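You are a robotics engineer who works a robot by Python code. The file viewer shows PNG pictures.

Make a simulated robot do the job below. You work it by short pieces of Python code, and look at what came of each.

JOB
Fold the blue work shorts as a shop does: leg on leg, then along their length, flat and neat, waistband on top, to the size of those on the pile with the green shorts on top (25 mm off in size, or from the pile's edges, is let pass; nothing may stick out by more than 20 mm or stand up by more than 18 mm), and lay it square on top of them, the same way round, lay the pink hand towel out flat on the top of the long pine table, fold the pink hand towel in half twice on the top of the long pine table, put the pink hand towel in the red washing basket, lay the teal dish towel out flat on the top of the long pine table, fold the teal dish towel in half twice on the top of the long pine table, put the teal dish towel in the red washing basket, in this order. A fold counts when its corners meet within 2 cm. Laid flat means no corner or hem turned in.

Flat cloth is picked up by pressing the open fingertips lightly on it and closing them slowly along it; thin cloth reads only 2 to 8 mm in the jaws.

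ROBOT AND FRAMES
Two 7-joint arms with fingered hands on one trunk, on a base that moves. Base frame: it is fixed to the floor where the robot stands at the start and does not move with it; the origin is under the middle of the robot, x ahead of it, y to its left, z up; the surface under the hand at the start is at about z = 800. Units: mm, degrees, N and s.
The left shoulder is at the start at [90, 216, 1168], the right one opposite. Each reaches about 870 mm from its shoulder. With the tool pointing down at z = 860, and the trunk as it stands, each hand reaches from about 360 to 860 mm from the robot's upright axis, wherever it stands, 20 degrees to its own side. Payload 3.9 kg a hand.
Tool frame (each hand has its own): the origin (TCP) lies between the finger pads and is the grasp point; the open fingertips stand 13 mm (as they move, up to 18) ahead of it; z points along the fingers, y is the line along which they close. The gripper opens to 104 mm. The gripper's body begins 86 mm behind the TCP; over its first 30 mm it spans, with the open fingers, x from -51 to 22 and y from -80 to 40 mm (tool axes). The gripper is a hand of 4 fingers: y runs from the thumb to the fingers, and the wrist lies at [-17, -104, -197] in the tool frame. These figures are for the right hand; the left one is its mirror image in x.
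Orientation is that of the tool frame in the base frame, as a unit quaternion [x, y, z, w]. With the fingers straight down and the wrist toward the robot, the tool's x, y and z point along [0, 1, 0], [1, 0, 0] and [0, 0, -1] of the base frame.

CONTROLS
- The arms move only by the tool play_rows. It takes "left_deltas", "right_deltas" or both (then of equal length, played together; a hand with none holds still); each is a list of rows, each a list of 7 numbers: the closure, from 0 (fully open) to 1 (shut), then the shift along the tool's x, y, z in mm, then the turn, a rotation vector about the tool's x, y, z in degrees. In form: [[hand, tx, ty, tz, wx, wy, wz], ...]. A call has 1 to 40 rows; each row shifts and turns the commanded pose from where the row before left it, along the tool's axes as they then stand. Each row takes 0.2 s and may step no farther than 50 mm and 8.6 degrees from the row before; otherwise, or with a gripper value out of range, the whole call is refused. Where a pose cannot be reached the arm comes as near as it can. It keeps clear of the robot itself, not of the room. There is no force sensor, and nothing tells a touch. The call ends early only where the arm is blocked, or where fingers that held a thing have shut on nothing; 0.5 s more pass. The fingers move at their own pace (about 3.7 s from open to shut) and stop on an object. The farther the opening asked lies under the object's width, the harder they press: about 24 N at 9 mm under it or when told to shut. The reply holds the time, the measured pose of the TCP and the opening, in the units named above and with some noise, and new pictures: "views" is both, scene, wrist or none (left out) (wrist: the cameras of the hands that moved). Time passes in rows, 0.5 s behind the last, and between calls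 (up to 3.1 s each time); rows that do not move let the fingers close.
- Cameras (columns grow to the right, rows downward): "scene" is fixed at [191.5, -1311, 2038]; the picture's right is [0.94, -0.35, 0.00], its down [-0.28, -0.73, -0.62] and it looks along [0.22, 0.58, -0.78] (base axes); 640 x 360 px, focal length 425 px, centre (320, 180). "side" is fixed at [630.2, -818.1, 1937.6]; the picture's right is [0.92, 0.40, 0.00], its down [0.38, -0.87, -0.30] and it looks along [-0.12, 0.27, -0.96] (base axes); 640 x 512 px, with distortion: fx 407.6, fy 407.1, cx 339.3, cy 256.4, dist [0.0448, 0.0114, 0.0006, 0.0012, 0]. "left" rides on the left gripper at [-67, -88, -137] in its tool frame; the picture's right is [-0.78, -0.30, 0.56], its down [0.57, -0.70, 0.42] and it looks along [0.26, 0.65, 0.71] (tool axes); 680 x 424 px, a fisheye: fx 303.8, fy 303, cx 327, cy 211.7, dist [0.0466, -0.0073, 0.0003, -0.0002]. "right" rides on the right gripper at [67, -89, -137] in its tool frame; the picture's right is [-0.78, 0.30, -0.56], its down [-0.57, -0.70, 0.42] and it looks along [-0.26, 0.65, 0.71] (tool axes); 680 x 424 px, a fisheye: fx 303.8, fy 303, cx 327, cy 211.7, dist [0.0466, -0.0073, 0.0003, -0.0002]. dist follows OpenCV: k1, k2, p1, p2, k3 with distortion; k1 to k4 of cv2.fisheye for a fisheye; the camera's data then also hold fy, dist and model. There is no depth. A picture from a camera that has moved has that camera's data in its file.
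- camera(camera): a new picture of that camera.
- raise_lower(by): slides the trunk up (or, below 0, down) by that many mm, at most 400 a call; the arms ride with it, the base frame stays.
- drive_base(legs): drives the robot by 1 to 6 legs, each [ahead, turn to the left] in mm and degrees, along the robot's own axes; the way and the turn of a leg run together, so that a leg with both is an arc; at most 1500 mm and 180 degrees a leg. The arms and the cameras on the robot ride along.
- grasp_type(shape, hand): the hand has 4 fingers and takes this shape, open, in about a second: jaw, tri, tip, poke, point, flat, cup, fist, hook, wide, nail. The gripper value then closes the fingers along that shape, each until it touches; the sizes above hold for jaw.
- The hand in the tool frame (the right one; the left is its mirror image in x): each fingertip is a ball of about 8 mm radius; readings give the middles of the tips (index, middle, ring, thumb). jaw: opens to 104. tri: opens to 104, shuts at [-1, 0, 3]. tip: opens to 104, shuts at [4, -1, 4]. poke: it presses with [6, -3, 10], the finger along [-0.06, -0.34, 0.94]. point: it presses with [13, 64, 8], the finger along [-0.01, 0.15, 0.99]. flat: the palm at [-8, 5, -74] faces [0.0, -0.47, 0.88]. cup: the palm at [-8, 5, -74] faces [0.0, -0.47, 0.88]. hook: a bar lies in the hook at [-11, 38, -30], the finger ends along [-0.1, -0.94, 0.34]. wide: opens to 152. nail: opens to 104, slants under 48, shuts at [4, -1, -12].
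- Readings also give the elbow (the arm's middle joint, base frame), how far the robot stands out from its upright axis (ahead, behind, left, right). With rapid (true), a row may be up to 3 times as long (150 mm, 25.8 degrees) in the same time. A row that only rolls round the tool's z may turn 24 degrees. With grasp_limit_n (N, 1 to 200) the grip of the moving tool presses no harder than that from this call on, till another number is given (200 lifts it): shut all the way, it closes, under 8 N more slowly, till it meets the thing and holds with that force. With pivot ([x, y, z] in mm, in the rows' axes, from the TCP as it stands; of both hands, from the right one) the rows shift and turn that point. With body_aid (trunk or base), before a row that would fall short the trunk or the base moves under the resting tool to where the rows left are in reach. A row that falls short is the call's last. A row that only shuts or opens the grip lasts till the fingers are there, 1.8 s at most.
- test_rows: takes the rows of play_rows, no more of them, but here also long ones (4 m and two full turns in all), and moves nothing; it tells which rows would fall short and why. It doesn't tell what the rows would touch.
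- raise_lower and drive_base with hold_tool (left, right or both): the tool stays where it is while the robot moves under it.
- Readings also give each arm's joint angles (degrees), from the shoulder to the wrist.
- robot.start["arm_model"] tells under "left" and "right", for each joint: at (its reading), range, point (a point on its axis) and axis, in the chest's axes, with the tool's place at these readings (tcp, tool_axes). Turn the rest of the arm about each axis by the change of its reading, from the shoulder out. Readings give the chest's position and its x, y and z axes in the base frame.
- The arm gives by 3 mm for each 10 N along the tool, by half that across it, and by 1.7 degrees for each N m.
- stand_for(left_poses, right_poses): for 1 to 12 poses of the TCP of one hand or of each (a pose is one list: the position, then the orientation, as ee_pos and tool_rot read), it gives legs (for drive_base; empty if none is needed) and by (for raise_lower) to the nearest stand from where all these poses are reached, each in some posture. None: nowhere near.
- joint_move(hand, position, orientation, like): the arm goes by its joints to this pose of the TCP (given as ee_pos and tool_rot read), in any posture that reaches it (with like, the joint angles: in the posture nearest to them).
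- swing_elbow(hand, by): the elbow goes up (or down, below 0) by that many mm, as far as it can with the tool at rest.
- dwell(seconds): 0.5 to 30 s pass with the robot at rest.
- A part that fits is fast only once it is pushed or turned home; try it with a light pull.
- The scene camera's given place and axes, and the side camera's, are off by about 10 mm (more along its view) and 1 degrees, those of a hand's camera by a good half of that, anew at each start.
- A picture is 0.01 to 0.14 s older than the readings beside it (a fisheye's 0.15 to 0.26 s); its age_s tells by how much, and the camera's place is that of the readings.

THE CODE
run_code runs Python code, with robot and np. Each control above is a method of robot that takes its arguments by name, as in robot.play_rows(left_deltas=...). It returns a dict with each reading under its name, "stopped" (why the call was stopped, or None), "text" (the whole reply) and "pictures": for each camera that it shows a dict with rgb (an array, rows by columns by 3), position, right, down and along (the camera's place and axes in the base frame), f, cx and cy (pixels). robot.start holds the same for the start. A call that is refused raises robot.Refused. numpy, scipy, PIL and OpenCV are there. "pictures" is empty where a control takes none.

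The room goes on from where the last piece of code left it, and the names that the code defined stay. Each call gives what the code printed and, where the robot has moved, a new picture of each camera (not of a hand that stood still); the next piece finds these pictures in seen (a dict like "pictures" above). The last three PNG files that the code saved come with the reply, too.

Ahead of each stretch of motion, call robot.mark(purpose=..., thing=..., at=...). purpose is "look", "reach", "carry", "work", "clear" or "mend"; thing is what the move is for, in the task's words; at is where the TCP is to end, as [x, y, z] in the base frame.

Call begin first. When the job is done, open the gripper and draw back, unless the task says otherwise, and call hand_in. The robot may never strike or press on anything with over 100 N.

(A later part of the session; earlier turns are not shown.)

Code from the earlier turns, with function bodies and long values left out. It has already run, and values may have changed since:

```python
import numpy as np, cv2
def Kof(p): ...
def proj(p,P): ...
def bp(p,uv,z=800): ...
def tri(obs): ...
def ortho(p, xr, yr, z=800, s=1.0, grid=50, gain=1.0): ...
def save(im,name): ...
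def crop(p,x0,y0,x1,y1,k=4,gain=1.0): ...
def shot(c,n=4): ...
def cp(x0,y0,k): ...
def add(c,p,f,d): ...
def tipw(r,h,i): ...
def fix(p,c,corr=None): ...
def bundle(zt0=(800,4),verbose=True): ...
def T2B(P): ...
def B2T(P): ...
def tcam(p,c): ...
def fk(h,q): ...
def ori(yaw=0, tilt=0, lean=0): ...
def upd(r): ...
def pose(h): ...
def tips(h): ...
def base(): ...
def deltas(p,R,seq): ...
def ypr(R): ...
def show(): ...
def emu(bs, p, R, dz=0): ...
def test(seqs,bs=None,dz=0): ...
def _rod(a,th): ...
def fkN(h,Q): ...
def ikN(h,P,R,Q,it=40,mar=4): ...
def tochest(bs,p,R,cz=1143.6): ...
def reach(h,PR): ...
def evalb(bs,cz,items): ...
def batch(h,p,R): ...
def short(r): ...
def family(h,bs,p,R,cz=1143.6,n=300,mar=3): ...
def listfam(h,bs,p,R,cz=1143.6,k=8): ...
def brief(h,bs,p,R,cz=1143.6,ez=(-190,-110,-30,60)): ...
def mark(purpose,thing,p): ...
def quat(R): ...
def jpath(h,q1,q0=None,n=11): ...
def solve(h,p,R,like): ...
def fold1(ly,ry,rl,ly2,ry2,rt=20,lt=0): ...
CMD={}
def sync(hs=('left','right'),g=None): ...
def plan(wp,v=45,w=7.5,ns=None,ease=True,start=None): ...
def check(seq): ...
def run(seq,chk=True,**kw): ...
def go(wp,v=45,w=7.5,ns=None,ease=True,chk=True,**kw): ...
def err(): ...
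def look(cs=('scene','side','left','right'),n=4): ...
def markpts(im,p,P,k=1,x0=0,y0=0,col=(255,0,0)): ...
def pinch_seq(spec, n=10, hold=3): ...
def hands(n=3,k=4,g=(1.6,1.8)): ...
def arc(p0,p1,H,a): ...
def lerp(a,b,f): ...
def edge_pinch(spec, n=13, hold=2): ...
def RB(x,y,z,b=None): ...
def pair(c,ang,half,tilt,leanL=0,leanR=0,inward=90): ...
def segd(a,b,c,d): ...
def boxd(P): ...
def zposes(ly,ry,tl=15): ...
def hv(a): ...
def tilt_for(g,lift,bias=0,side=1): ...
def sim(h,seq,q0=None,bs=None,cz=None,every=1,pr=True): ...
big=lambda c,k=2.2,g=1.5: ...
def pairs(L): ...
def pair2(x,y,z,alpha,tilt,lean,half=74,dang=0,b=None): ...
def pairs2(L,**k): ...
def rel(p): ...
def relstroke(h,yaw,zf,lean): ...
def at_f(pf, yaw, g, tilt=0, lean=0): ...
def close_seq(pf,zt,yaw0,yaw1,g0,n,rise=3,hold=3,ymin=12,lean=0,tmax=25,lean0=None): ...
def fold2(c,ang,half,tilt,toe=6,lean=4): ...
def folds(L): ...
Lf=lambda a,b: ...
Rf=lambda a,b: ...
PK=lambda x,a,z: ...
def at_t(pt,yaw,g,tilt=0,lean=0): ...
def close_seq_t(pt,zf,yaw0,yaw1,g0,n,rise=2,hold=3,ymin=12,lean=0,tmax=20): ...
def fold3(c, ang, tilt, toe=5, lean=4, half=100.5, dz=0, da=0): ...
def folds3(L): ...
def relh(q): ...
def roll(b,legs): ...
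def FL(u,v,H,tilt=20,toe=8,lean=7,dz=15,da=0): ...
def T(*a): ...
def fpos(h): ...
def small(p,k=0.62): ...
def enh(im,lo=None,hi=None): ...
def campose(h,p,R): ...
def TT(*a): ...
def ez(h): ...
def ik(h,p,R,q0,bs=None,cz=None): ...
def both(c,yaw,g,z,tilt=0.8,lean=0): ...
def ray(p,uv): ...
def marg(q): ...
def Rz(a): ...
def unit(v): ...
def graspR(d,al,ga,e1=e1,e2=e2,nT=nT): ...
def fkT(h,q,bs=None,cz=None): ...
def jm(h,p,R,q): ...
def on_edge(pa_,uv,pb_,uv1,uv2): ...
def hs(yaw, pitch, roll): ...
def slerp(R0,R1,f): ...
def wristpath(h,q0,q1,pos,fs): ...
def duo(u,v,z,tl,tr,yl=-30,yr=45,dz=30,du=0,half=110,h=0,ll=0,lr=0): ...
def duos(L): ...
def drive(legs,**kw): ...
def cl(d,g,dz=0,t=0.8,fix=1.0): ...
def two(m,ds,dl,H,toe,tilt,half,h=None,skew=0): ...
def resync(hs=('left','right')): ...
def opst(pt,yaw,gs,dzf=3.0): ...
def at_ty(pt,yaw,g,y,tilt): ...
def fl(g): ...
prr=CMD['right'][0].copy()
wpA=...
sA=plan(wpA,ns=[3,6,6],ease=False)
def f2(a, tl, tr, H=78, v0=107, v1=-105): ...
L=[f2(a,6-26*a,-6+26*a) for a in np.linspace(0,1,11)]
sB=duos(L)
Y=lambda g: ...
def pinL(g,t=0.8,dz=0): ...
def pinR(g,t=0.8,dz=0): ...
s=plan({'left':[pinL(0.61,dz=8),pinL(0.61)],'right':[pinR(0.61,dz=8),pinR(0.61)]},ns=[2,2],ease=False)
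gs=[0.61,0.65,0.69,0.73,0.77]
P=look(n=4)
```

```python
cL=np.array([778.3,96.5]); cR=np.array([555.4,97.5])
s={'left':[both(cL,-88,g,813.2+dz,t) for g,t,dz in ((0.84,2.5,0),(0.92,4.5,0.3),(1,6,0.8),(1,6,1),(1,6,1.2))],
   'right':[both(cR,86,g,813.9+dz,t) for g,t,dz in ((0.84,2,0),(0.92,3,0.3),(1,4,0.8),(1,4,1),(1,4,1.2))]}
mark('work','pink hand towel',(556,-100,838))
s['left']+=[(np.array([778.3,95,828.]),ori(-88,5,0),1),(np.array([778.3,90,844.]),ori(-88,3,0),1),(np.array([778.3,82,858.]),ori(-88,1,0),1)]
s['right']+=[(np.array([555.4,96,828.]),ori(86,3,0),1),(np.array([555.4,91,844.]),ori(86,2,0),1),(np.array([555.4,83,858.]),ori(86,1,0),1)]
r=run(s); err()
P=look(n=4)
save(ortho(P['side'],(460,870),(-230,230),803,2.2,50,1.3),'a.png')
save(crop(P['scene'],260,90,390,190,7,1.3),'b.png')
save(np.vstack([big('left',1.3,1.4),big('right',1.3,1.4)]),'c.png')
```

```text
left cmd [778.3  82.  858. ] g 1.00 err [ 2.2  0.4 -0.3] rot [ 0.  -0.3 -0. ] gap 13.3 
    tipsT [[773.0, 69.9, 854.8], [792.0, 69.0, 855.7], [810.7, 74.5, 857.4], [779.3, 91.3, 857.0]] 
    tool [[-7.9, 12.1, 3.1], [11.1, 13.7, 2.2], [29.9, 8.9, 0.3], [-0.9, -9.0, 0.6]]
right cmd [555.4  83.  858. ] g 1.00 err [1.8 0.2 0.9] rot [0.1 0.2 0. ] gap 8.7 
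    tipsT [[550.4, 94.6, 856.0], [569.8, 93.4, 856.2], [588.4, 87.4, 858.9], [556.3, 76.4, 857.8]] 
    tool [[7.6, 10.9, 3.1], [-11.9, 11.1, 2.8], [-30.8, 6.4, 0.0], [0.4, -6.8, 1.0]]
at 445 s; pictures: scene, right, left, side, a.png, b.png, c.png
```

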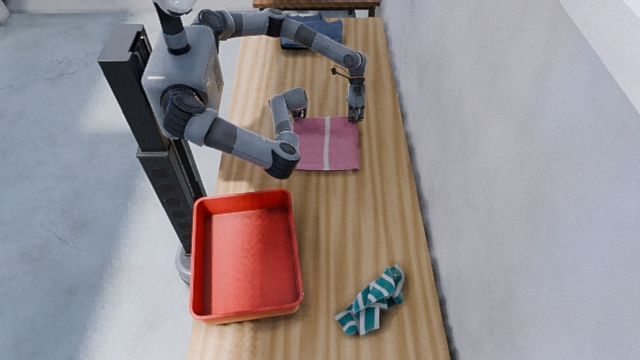

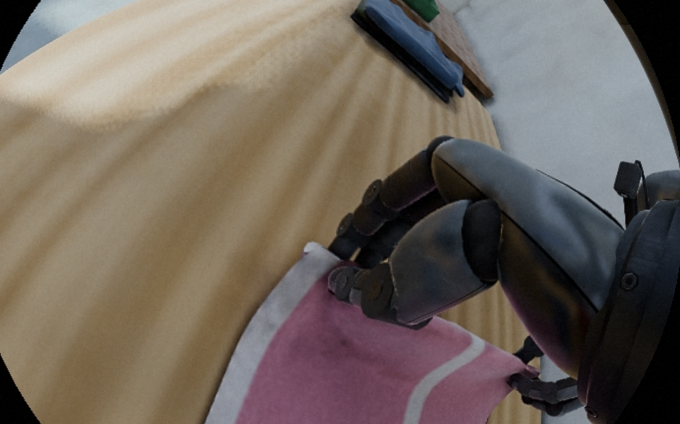

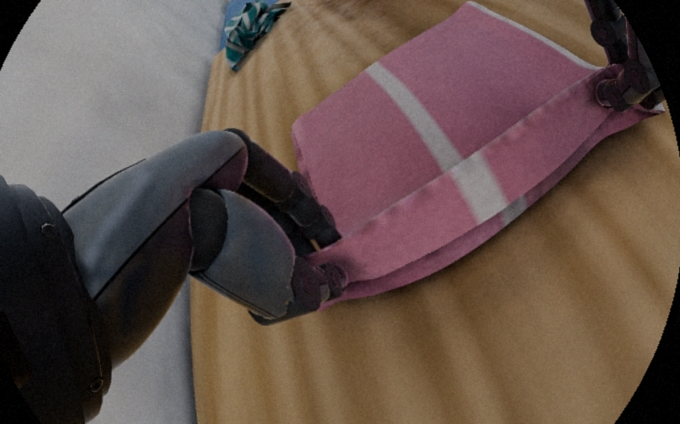

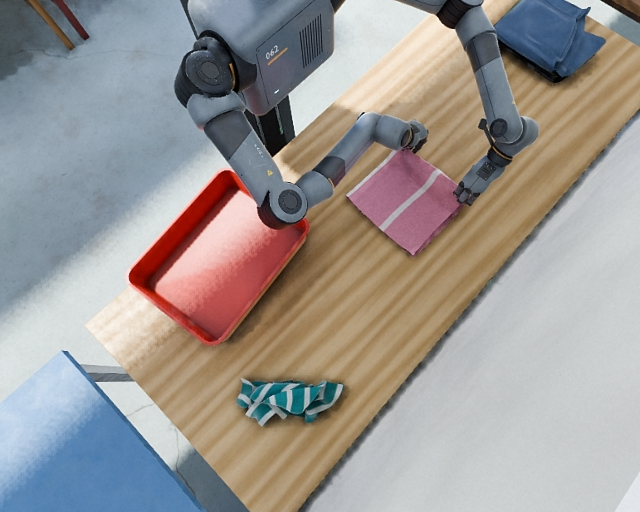

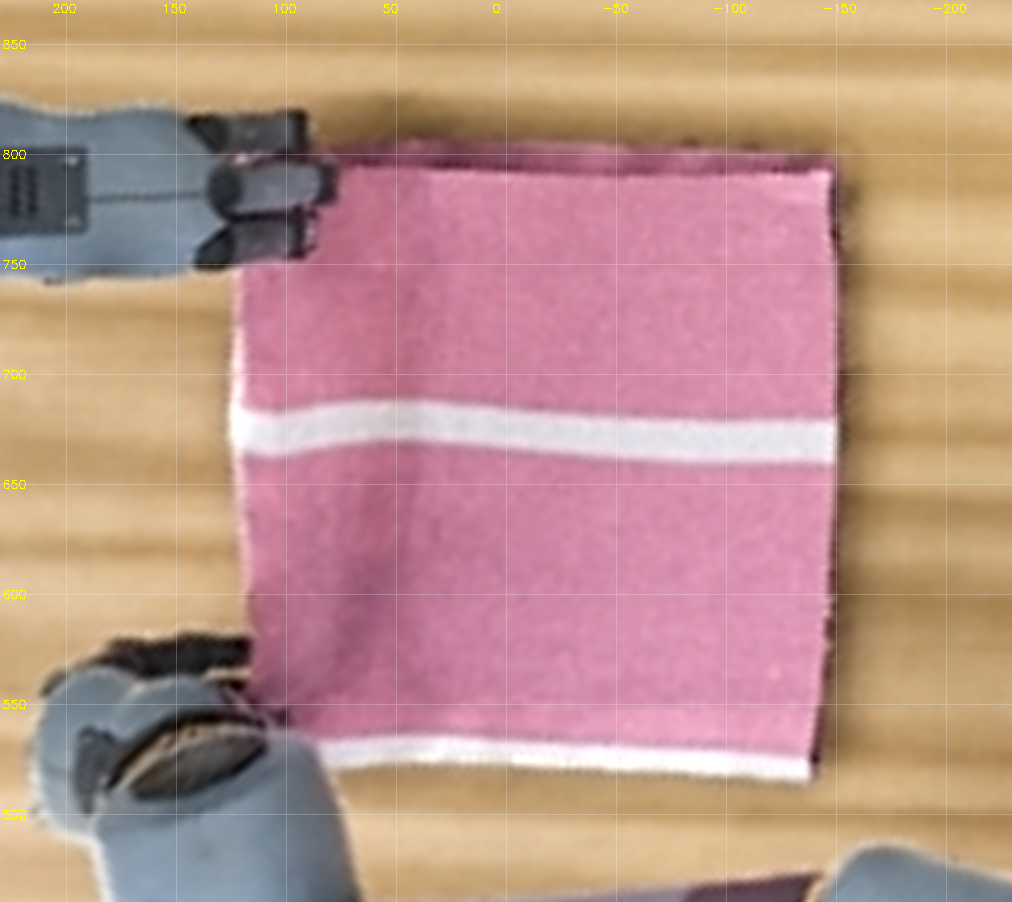

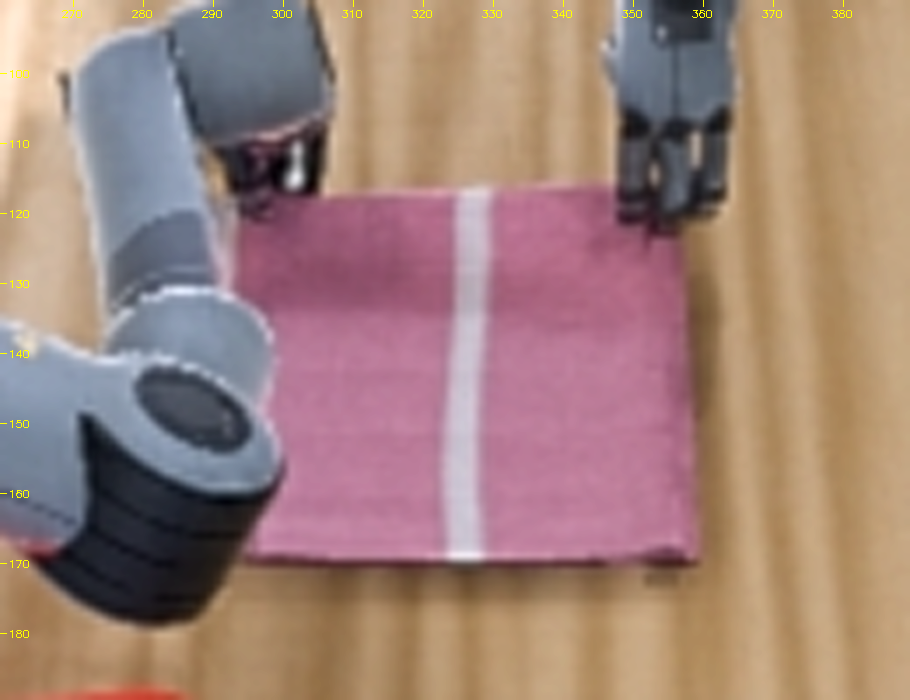

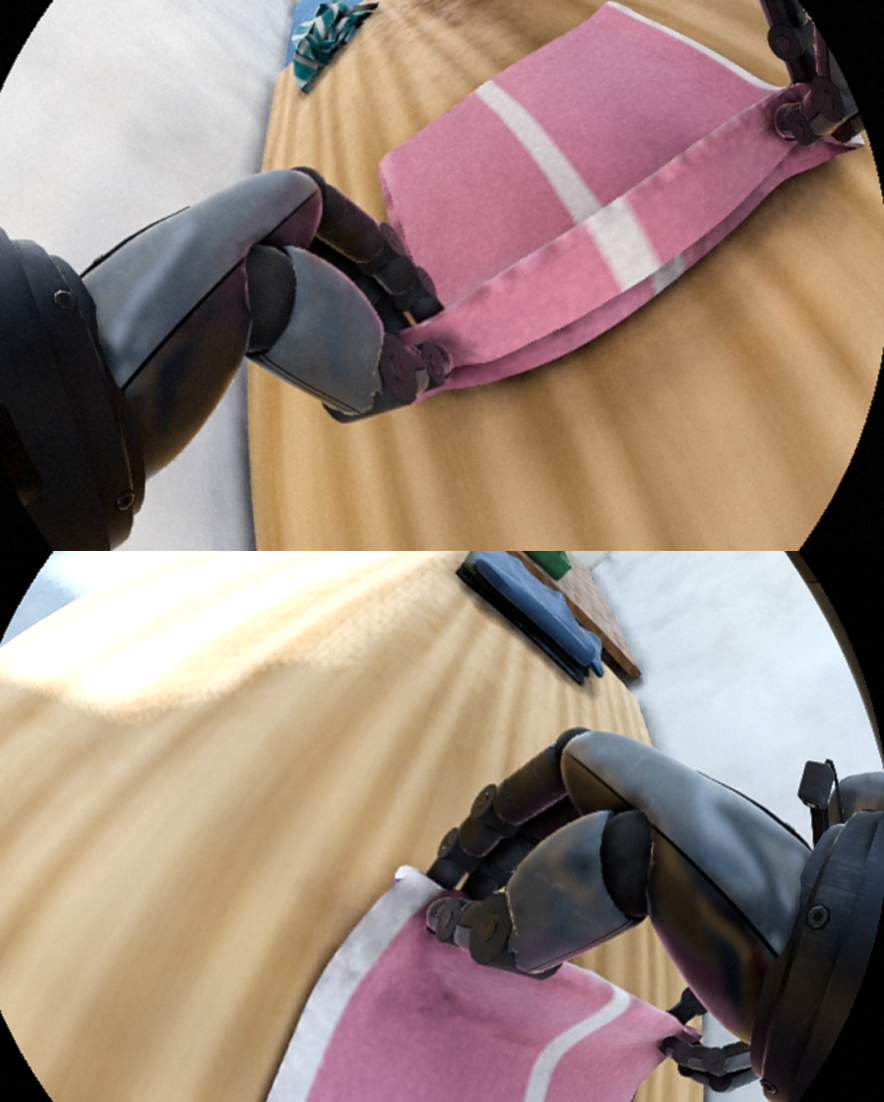

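```python
def pr2(v,z,tl,tr,f):
    return (np.array([778.3-7*f,v-3*f,z]),ori(-88-4*f,tl,0),1),(np.array([555.4-8.4*f,v+3*f,z]),ori(86+1*f,tr,0),1)
L=[pr2(70,868,0,1,0.07),pr2(52,877,-2,1,0.17),pr2(30,883,-4,2,0.3),pr2(6,885,-7,3,0.43),pr2(-18,882,-10,4,0.57),pr2(-40,875,-12,5,0.7),pr2(-58,866,-14,6,0.8),pr2(-72,857,-16,7,0.88),pr2(-82,849,-17,8,0.94),pr2(-87,844,-18,8,0.97)]
s=duos(L)
r=run(s); err(); show()
P=look(n=4)
save(ortho(P['side'],(460,870),(-230,230),806,2.2,50,1.3),'a.png')
save(crop(P['scene'],260,90,390,190,7,1.3),'b.png')
save(np.vstack([big('left',1.3,1.4),big('right',1.3,1.4)]),'c.png')
```

```text
left cmd [771.5 -89.9 844. ] g 1.00 err [2.2 0.1 0.1] rot [-0.1  0.1 -0.2] gap 12.2 
    tipsT [[765.5, -100.1, 837.4], [784.5, -102.5, 837.8], [803.4, -99.1, 841.2], [773.8, -82.0, 845.8]] 
    tool [[-7.9, 12.1, 3.1], [11.1, 13.7, 2.2], [29.9, 8.9, 0.3], [-0.2, -7.9, 0.8]]
right cmd [547.3 -84.1 844. ] g 1.00 err [2.1 0.4 2.3] rot [ 0.3  0.  -0.2] gap 5.8 
    tipsT [[541.9, -72.1, 843.4], [561.1, -72.9, 843.9], [579.8, -78.8, 846.1], [548.6, -90.3, 844.4]] 
    tool [[8.0, 10.8, 4.4], [-11.2, 11.0, 3.9], [-30.2, 6.3, 1.1], [0.4, -6.8, 1.0]]
t 447.9 stopped None base [180.5 -94.4   0. ] chest z 1228.9
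left [773.7 -89.8 844.1] ypr [-91.8 -17.9   0.1] gap 12.2 q [68.0, 28.0, -75.0, 74.0, 86.0, -63.0, -37.0] elb [ 543.  184. 1150.]
   tips [[-7.9, 12.1, 3.1], [11.1, 13.7, 2.2], [29.9, 8.9, 0.3], [-0.2, -7.9, 0.8]]
right [549.4 -83.7 846.3] ypr [87.2  7.7  0. ] gap 5.8 q [54.0, 61.0, -90.0, 130.0, 55.0, -26.0, -1.0] elb [ 456. -524. 1159.]
   tips [[8.0, 10.8, 4.4], [-11.2, 11.0, 3.9], [-30.2, 6.3, 1.1], [0.4, -6.8, 1.0]]
at 448 s; pictures: scene, right, left, side, a.png, b.png, c.png
```

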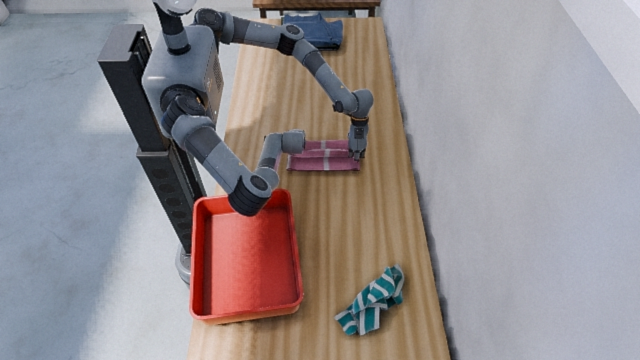

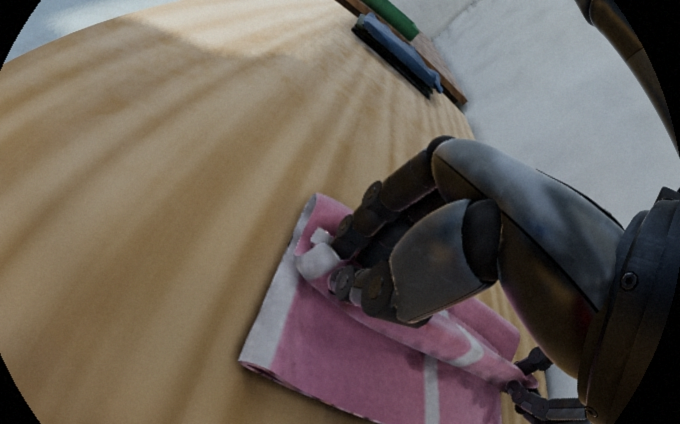

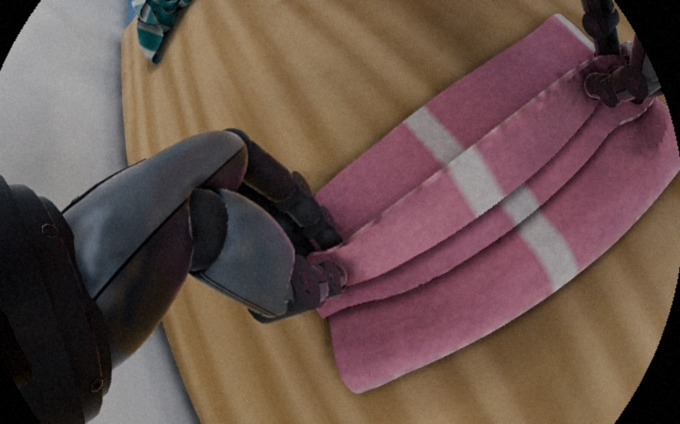

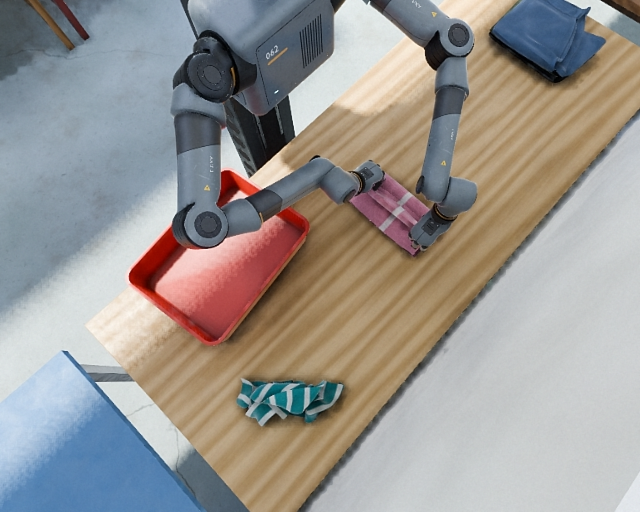

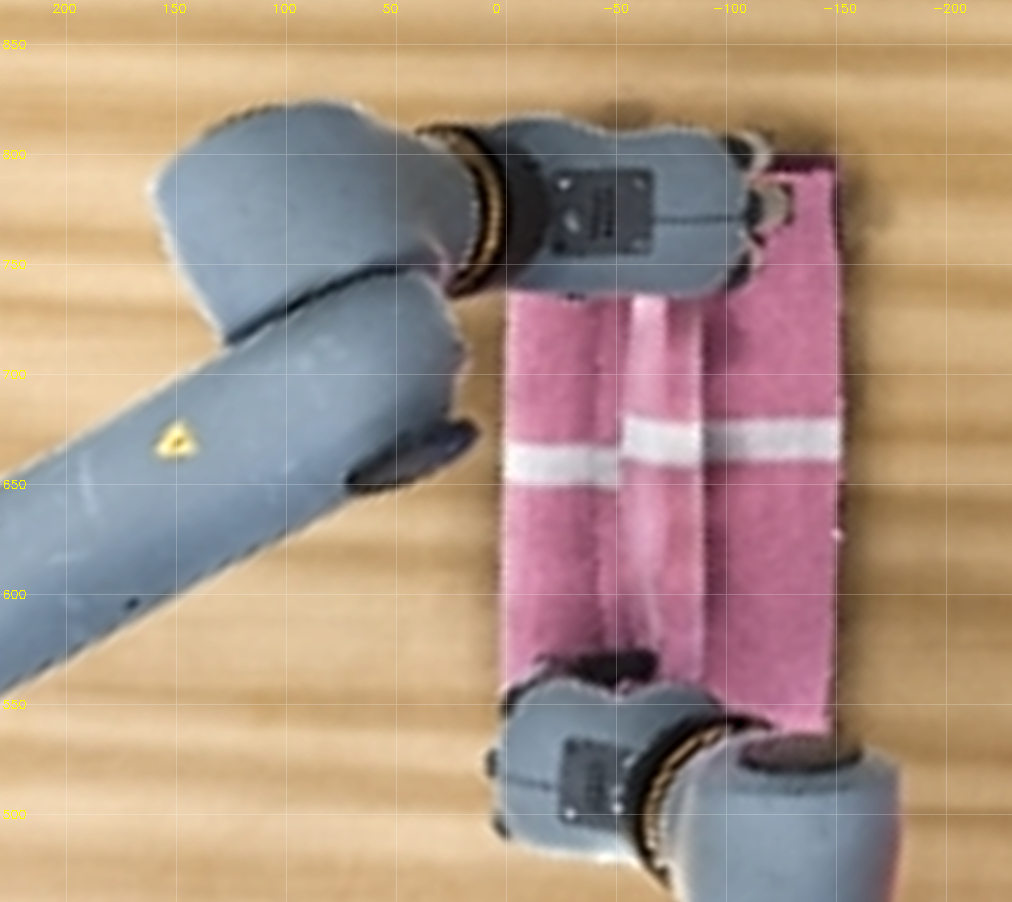

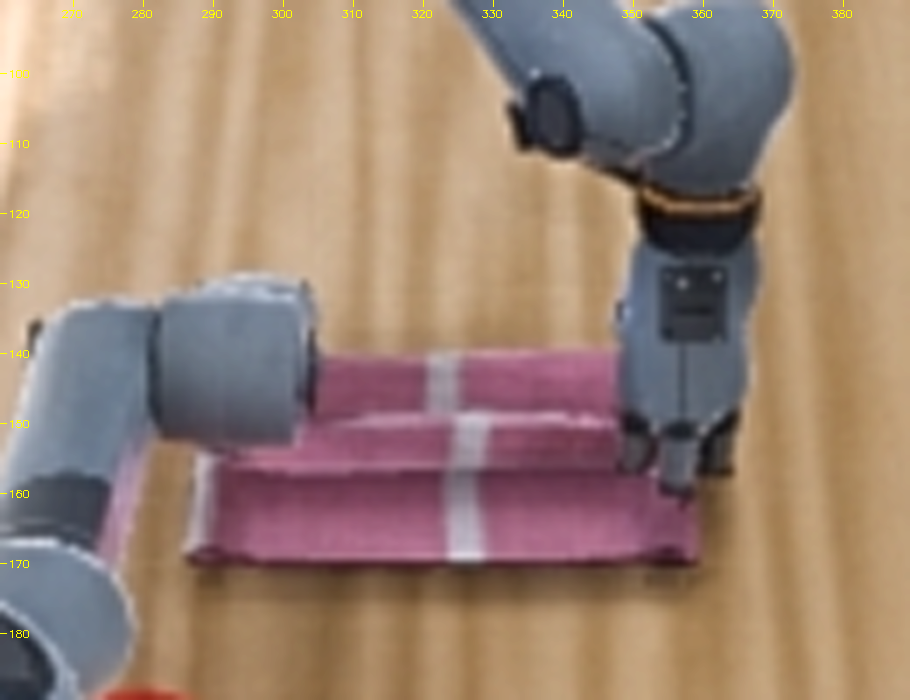

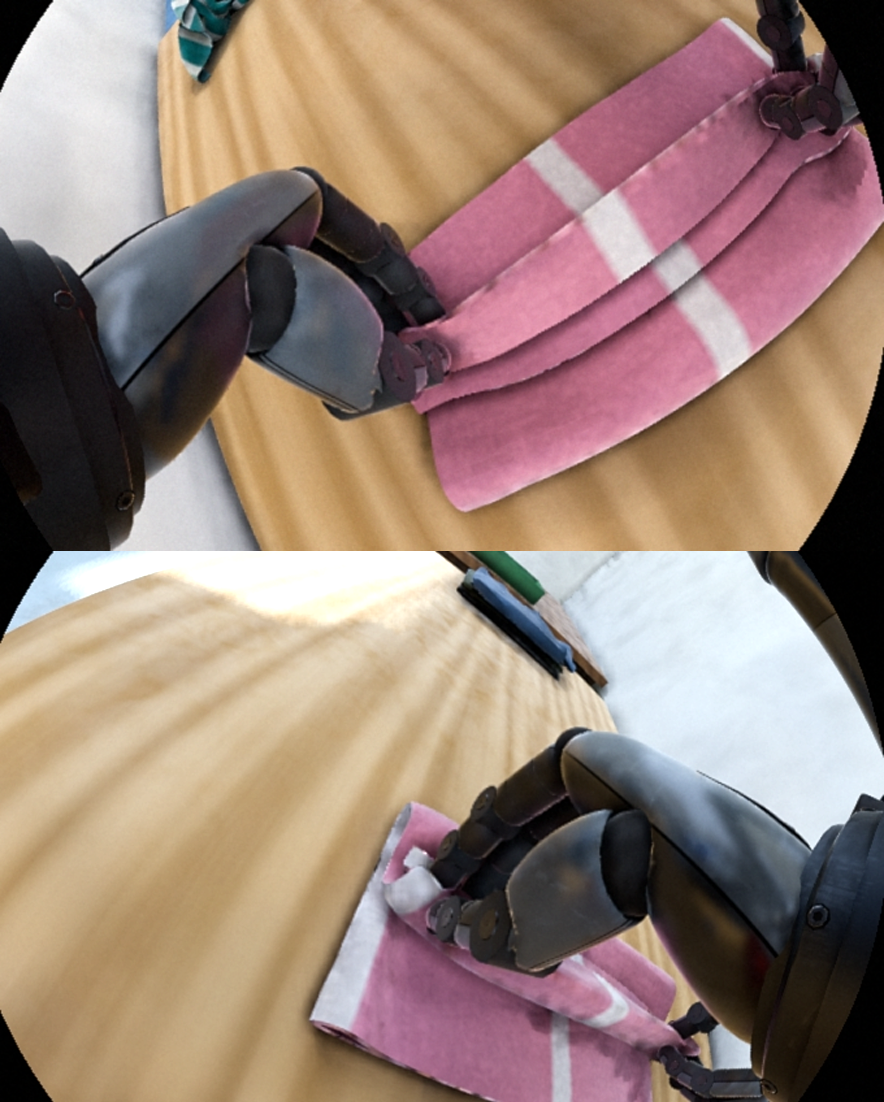

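```python
P=look(n=6)
save(ortho(P['left'],(500,830),(-190,50),810,3.2,50,1.4),'a.png')
save(ortho(P['right'],(490,700),(-190,50),808,4,50,1.4),'b.png')
save(crop(P['right'],220,180,400,400,4.5,1.4),'c.png')
print(P['left']['position'],P['right']['position'],P['side']['position'],P['scene']['position'])
```

```text
[ 710.9  -40.4 1002.8] [ 470.1 -188.2  967.8] [ 870.1 -554.9 1952.9] [  620.9 -1191.3  2054.6]
at 448 s; pictures: a.png, b.png, c.png
```

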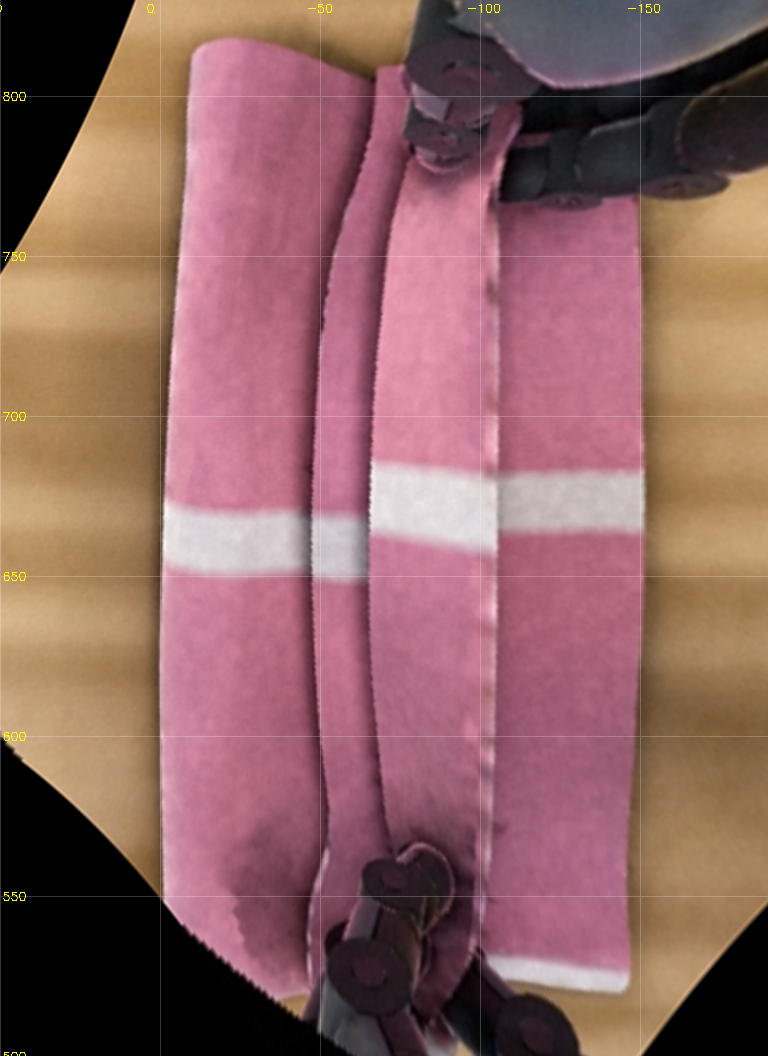

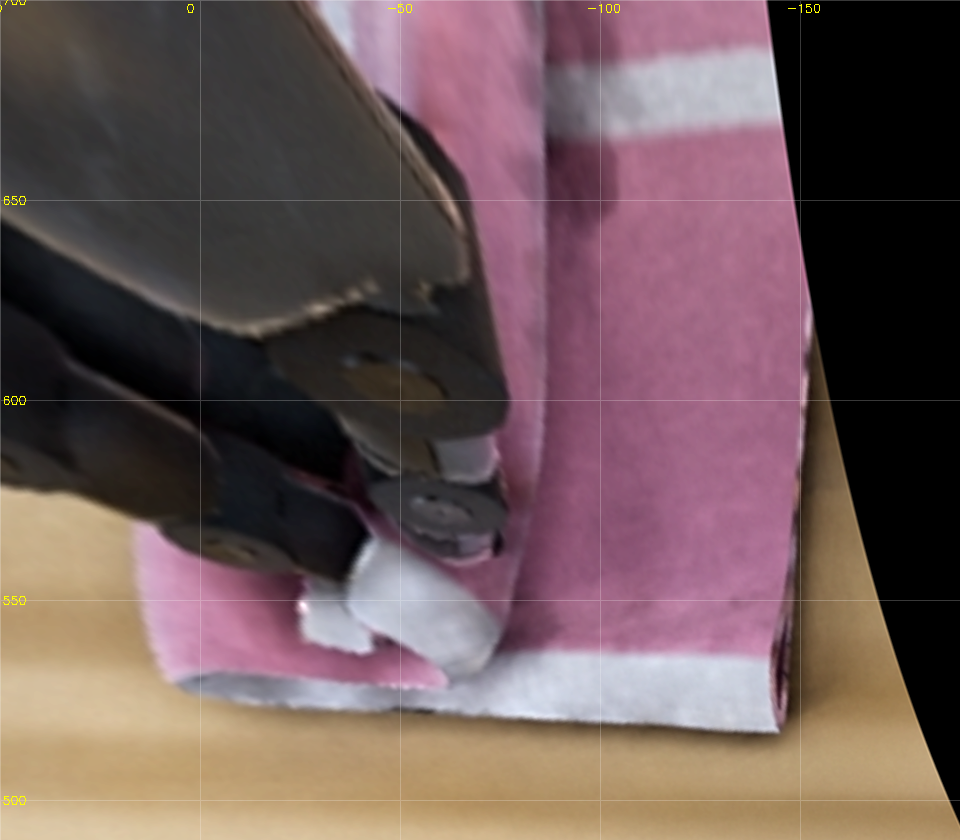

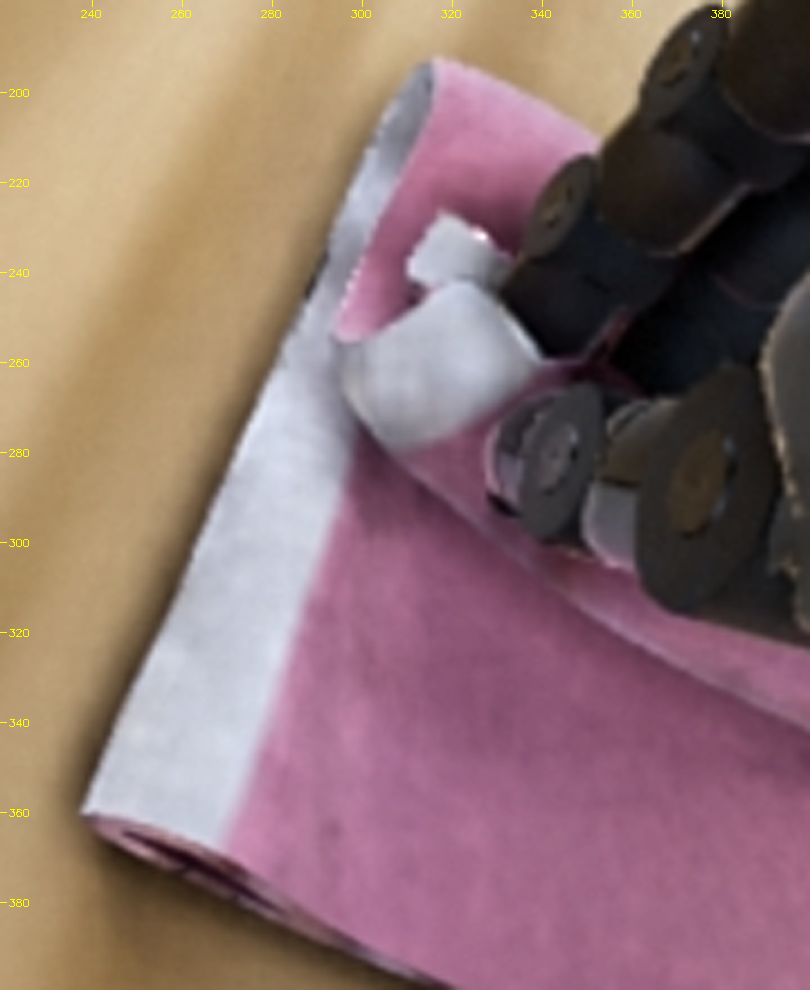

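```python
pL=np.array([771.5,-91,835.]); pR=np.array([545,-85,834.])
wp={'left':[(pL,ori(-92,-18,0),1),(pL+[0,-2,0],ori(-92,-16,0),0.82),(pL+[0,-2,3],ori(-92,0,0),0.42)],
    'right':[(pR,ori(87,10,0),1),(pR+[0,-2,0],ori(87,10,0),0.82),(pR+[0,-2,4],ori(87,0,0),0.42)]}
s=plan(wp,ns=[2,4,8],ease=False)
mark('clear','pink hand towel',wp['right'][-1][0])
r=run({h:s[h][:2] for h in s})
P=look(n=3)
save(ortho(P['left'],(500,830),(-190,50),810,3.2,50,1.4),'a.png')
r=run({h:s[h][2:] for h in s}); err()
P=look(n=4)
save(ortho(P['left'],(500,830),(-190,50),810,3.2,50,1.4),'b.png')
save(np.vstack([big('left',1.3,1.4),big('right',1.3,1.4)]),'c.png')
```

```text
left cmd [771.5 -93.  838. ] g 0.42 err [2.9 0.4 0.2] rot [ 0.1 -0.   0.2] gap 58.6 
    tipsT [[763.4, -129.1, 834.3], [784.2, -131.5, 834.4], [806.0, -131.2, 838.3], [776.0, -53.7, 835.7]] 
    tool [[-9.6, 36.9, 3.8], [11.2, 38.5, 3.7], [33.0, 37.4, -0.2], [0.1, -38.9, 2.6]]
right cmd [545. -87. 838.] g 0.42 err [1.6 0.8 2.5] rot [-0.2 -0.2 -0.1] gap 64.1 
    tipsT [[537.1, -43.9, 837.3], [560.0, -45.1, 837.2], [581.7, -50.7, 840.7], [545.0, -125.7, 837.4]] 
    tool [[11.6, 41.7, 3.3], [-11.3, 41.7, 3.5], [-33.3, 37.2, 0.0], [-0.4, -39.6, 3.0]]
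at 452 s; pictures: scene, right, left, side, a.png, b.png, c.png
```

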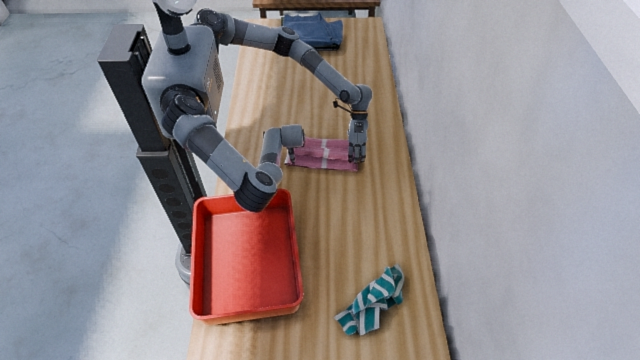

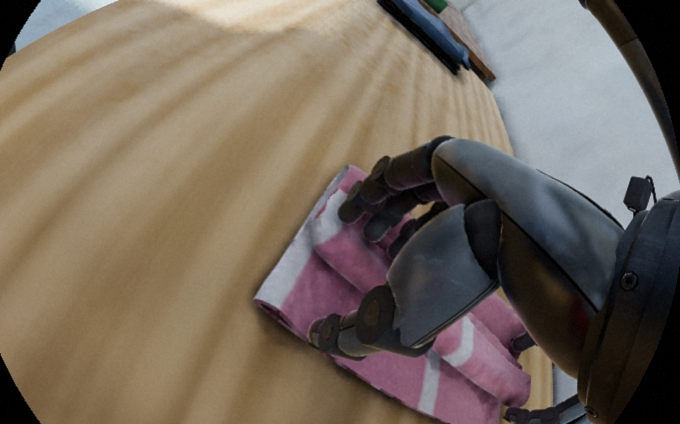

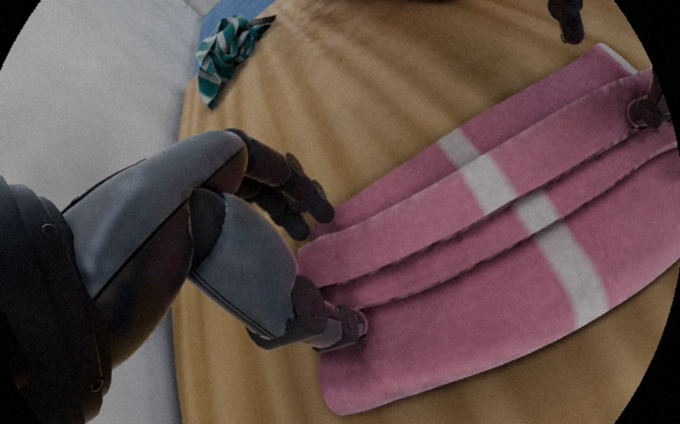

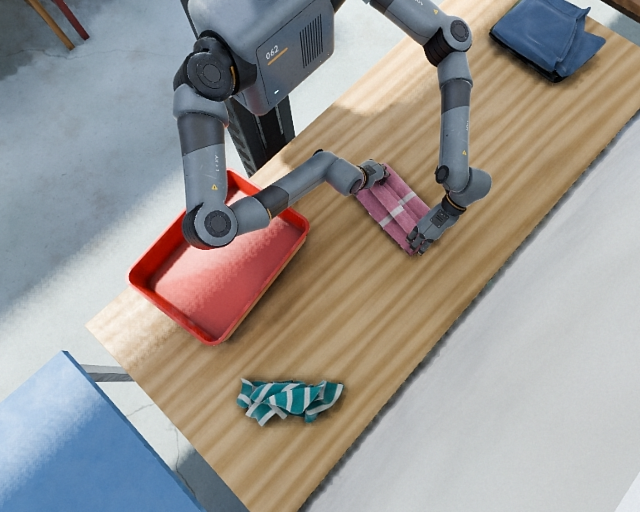

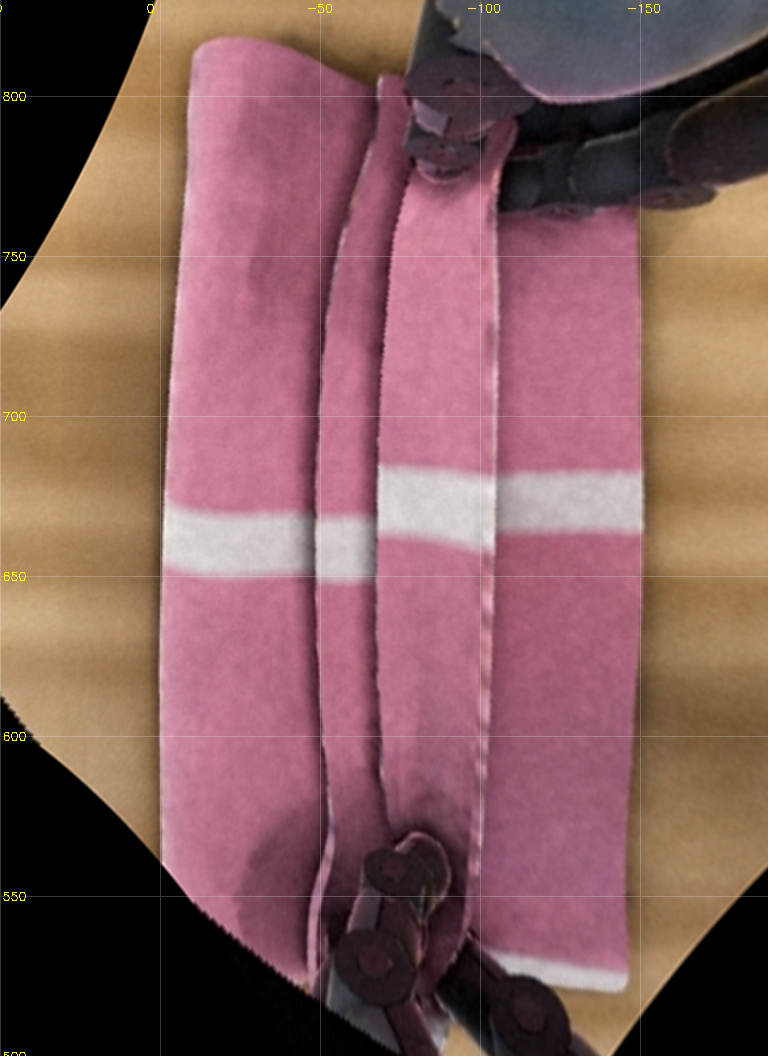

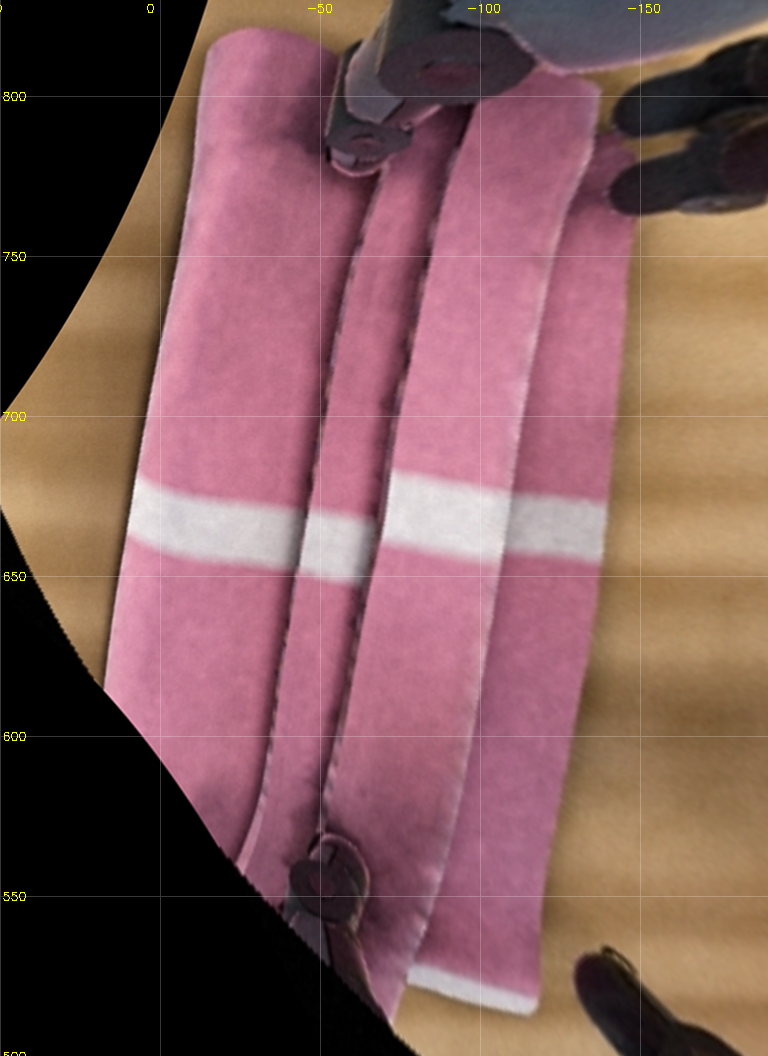

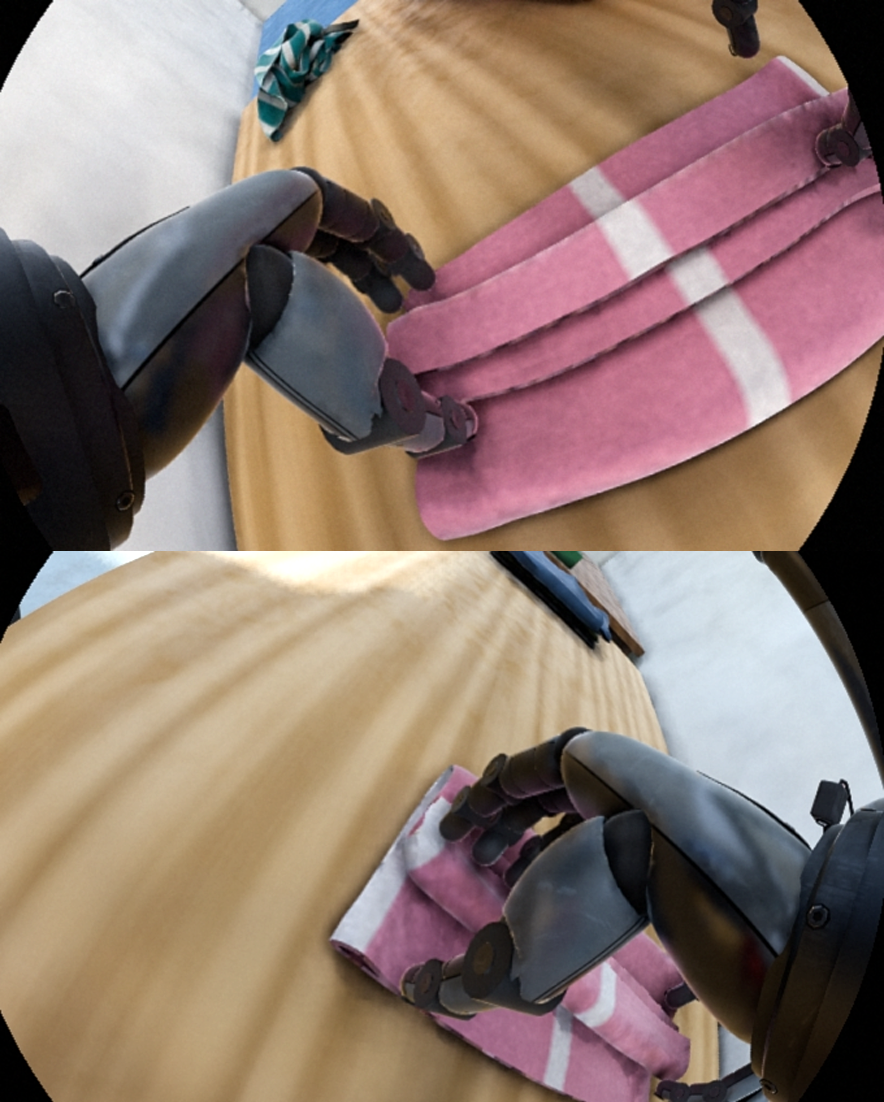

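```python
def at_fy(pf,yaw,g,y,tilt):
    R=ori(yaw,tilt,0); return (np.asarray(pf,float)-R@[0,y,3.8],R,g)
pf=np.array([767,-139.5,813.2]); yl=-98
def rollp(g,dz=0,zt=824.0):
    y=60-51*g; return at_fy(pf+[0,0,dz],yl,g,y,-np.degrees(np.arcsin((zt-pf[2]-0.8)/(2*y))))
pR=CMD['right'][0].copy()
wp={'left':[rollp(0.24,22),rollp(0.17,14),rollp(0.17,0),rollp(0.17,0),rollp(0.0,0),rollp(0.0,0)],
    'right':[(pR+[0,0,22],ori(87,0,0),0.5),at_fy((570,-20,862),84,0.62,28,0),at_fy((588,0,856),82,0.78,20,0),at_fy((590,2,852),82,0.82,17,0),at_fy((590,2,848),82,0.85,12,-4),at_fy((590,2,848),82,0.85,12,-4)]}
s=plan(wp,ns=[4,2,3,1,5,1],ease=False)
mark('mend','pink hand towel',s['left'][-1][0])
r=run(s); err()
P=look(n=4)
save(ortho(P['left'],(500,830),(-190,50),812,3.2,50,1.4),'a.png')
save(ortho(P['side'],(460,870),(-230,130),810,2.4,50,1.3),'b.png')
save(np.vstack([big('left',1.3,1.4),big('right',1.3,1.4)]),'c.png')
```

```text
left cmd [775.3 -80.6 822. ] g 0.00 err [2.2 0.  0.5] rot [-0.2  0.1  0.1] gap 93.1 
    tipsT [[757.6, -136.8, 814.2], [779.2, -143.1, 812.9], [803.4, -144.7, 817.1], [785.0, -21.0, 825.9]] 
    tool [[-11.8, 58.9, 3.6], [10.5, 62.2, 4.6], [34.6, 60.1, 0.6], [-0.9, -60.1, 1.4]]
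right cmd [588.4  -9.6 852.6] g 0.85 err [1.3 1.1 2.3] rot [ 0.1  0.2 -0.2] gap 14.8 
    tipsT [[584.3, 7.5, 849.7], [602.9, 5.4, 849.8], [623.3, 3.5, 853.6], [588.2, -24.8, 853.8]] 
    tool [[7.4, 15.4, 4.1], [-11.3, 15.9, 3.9], [-31.7, 16.5, 0.0], [-0.8, -16.3, 2.3]]
at 463 s; pictures: scene, right, left, side, a.png, b.png, c.png
```

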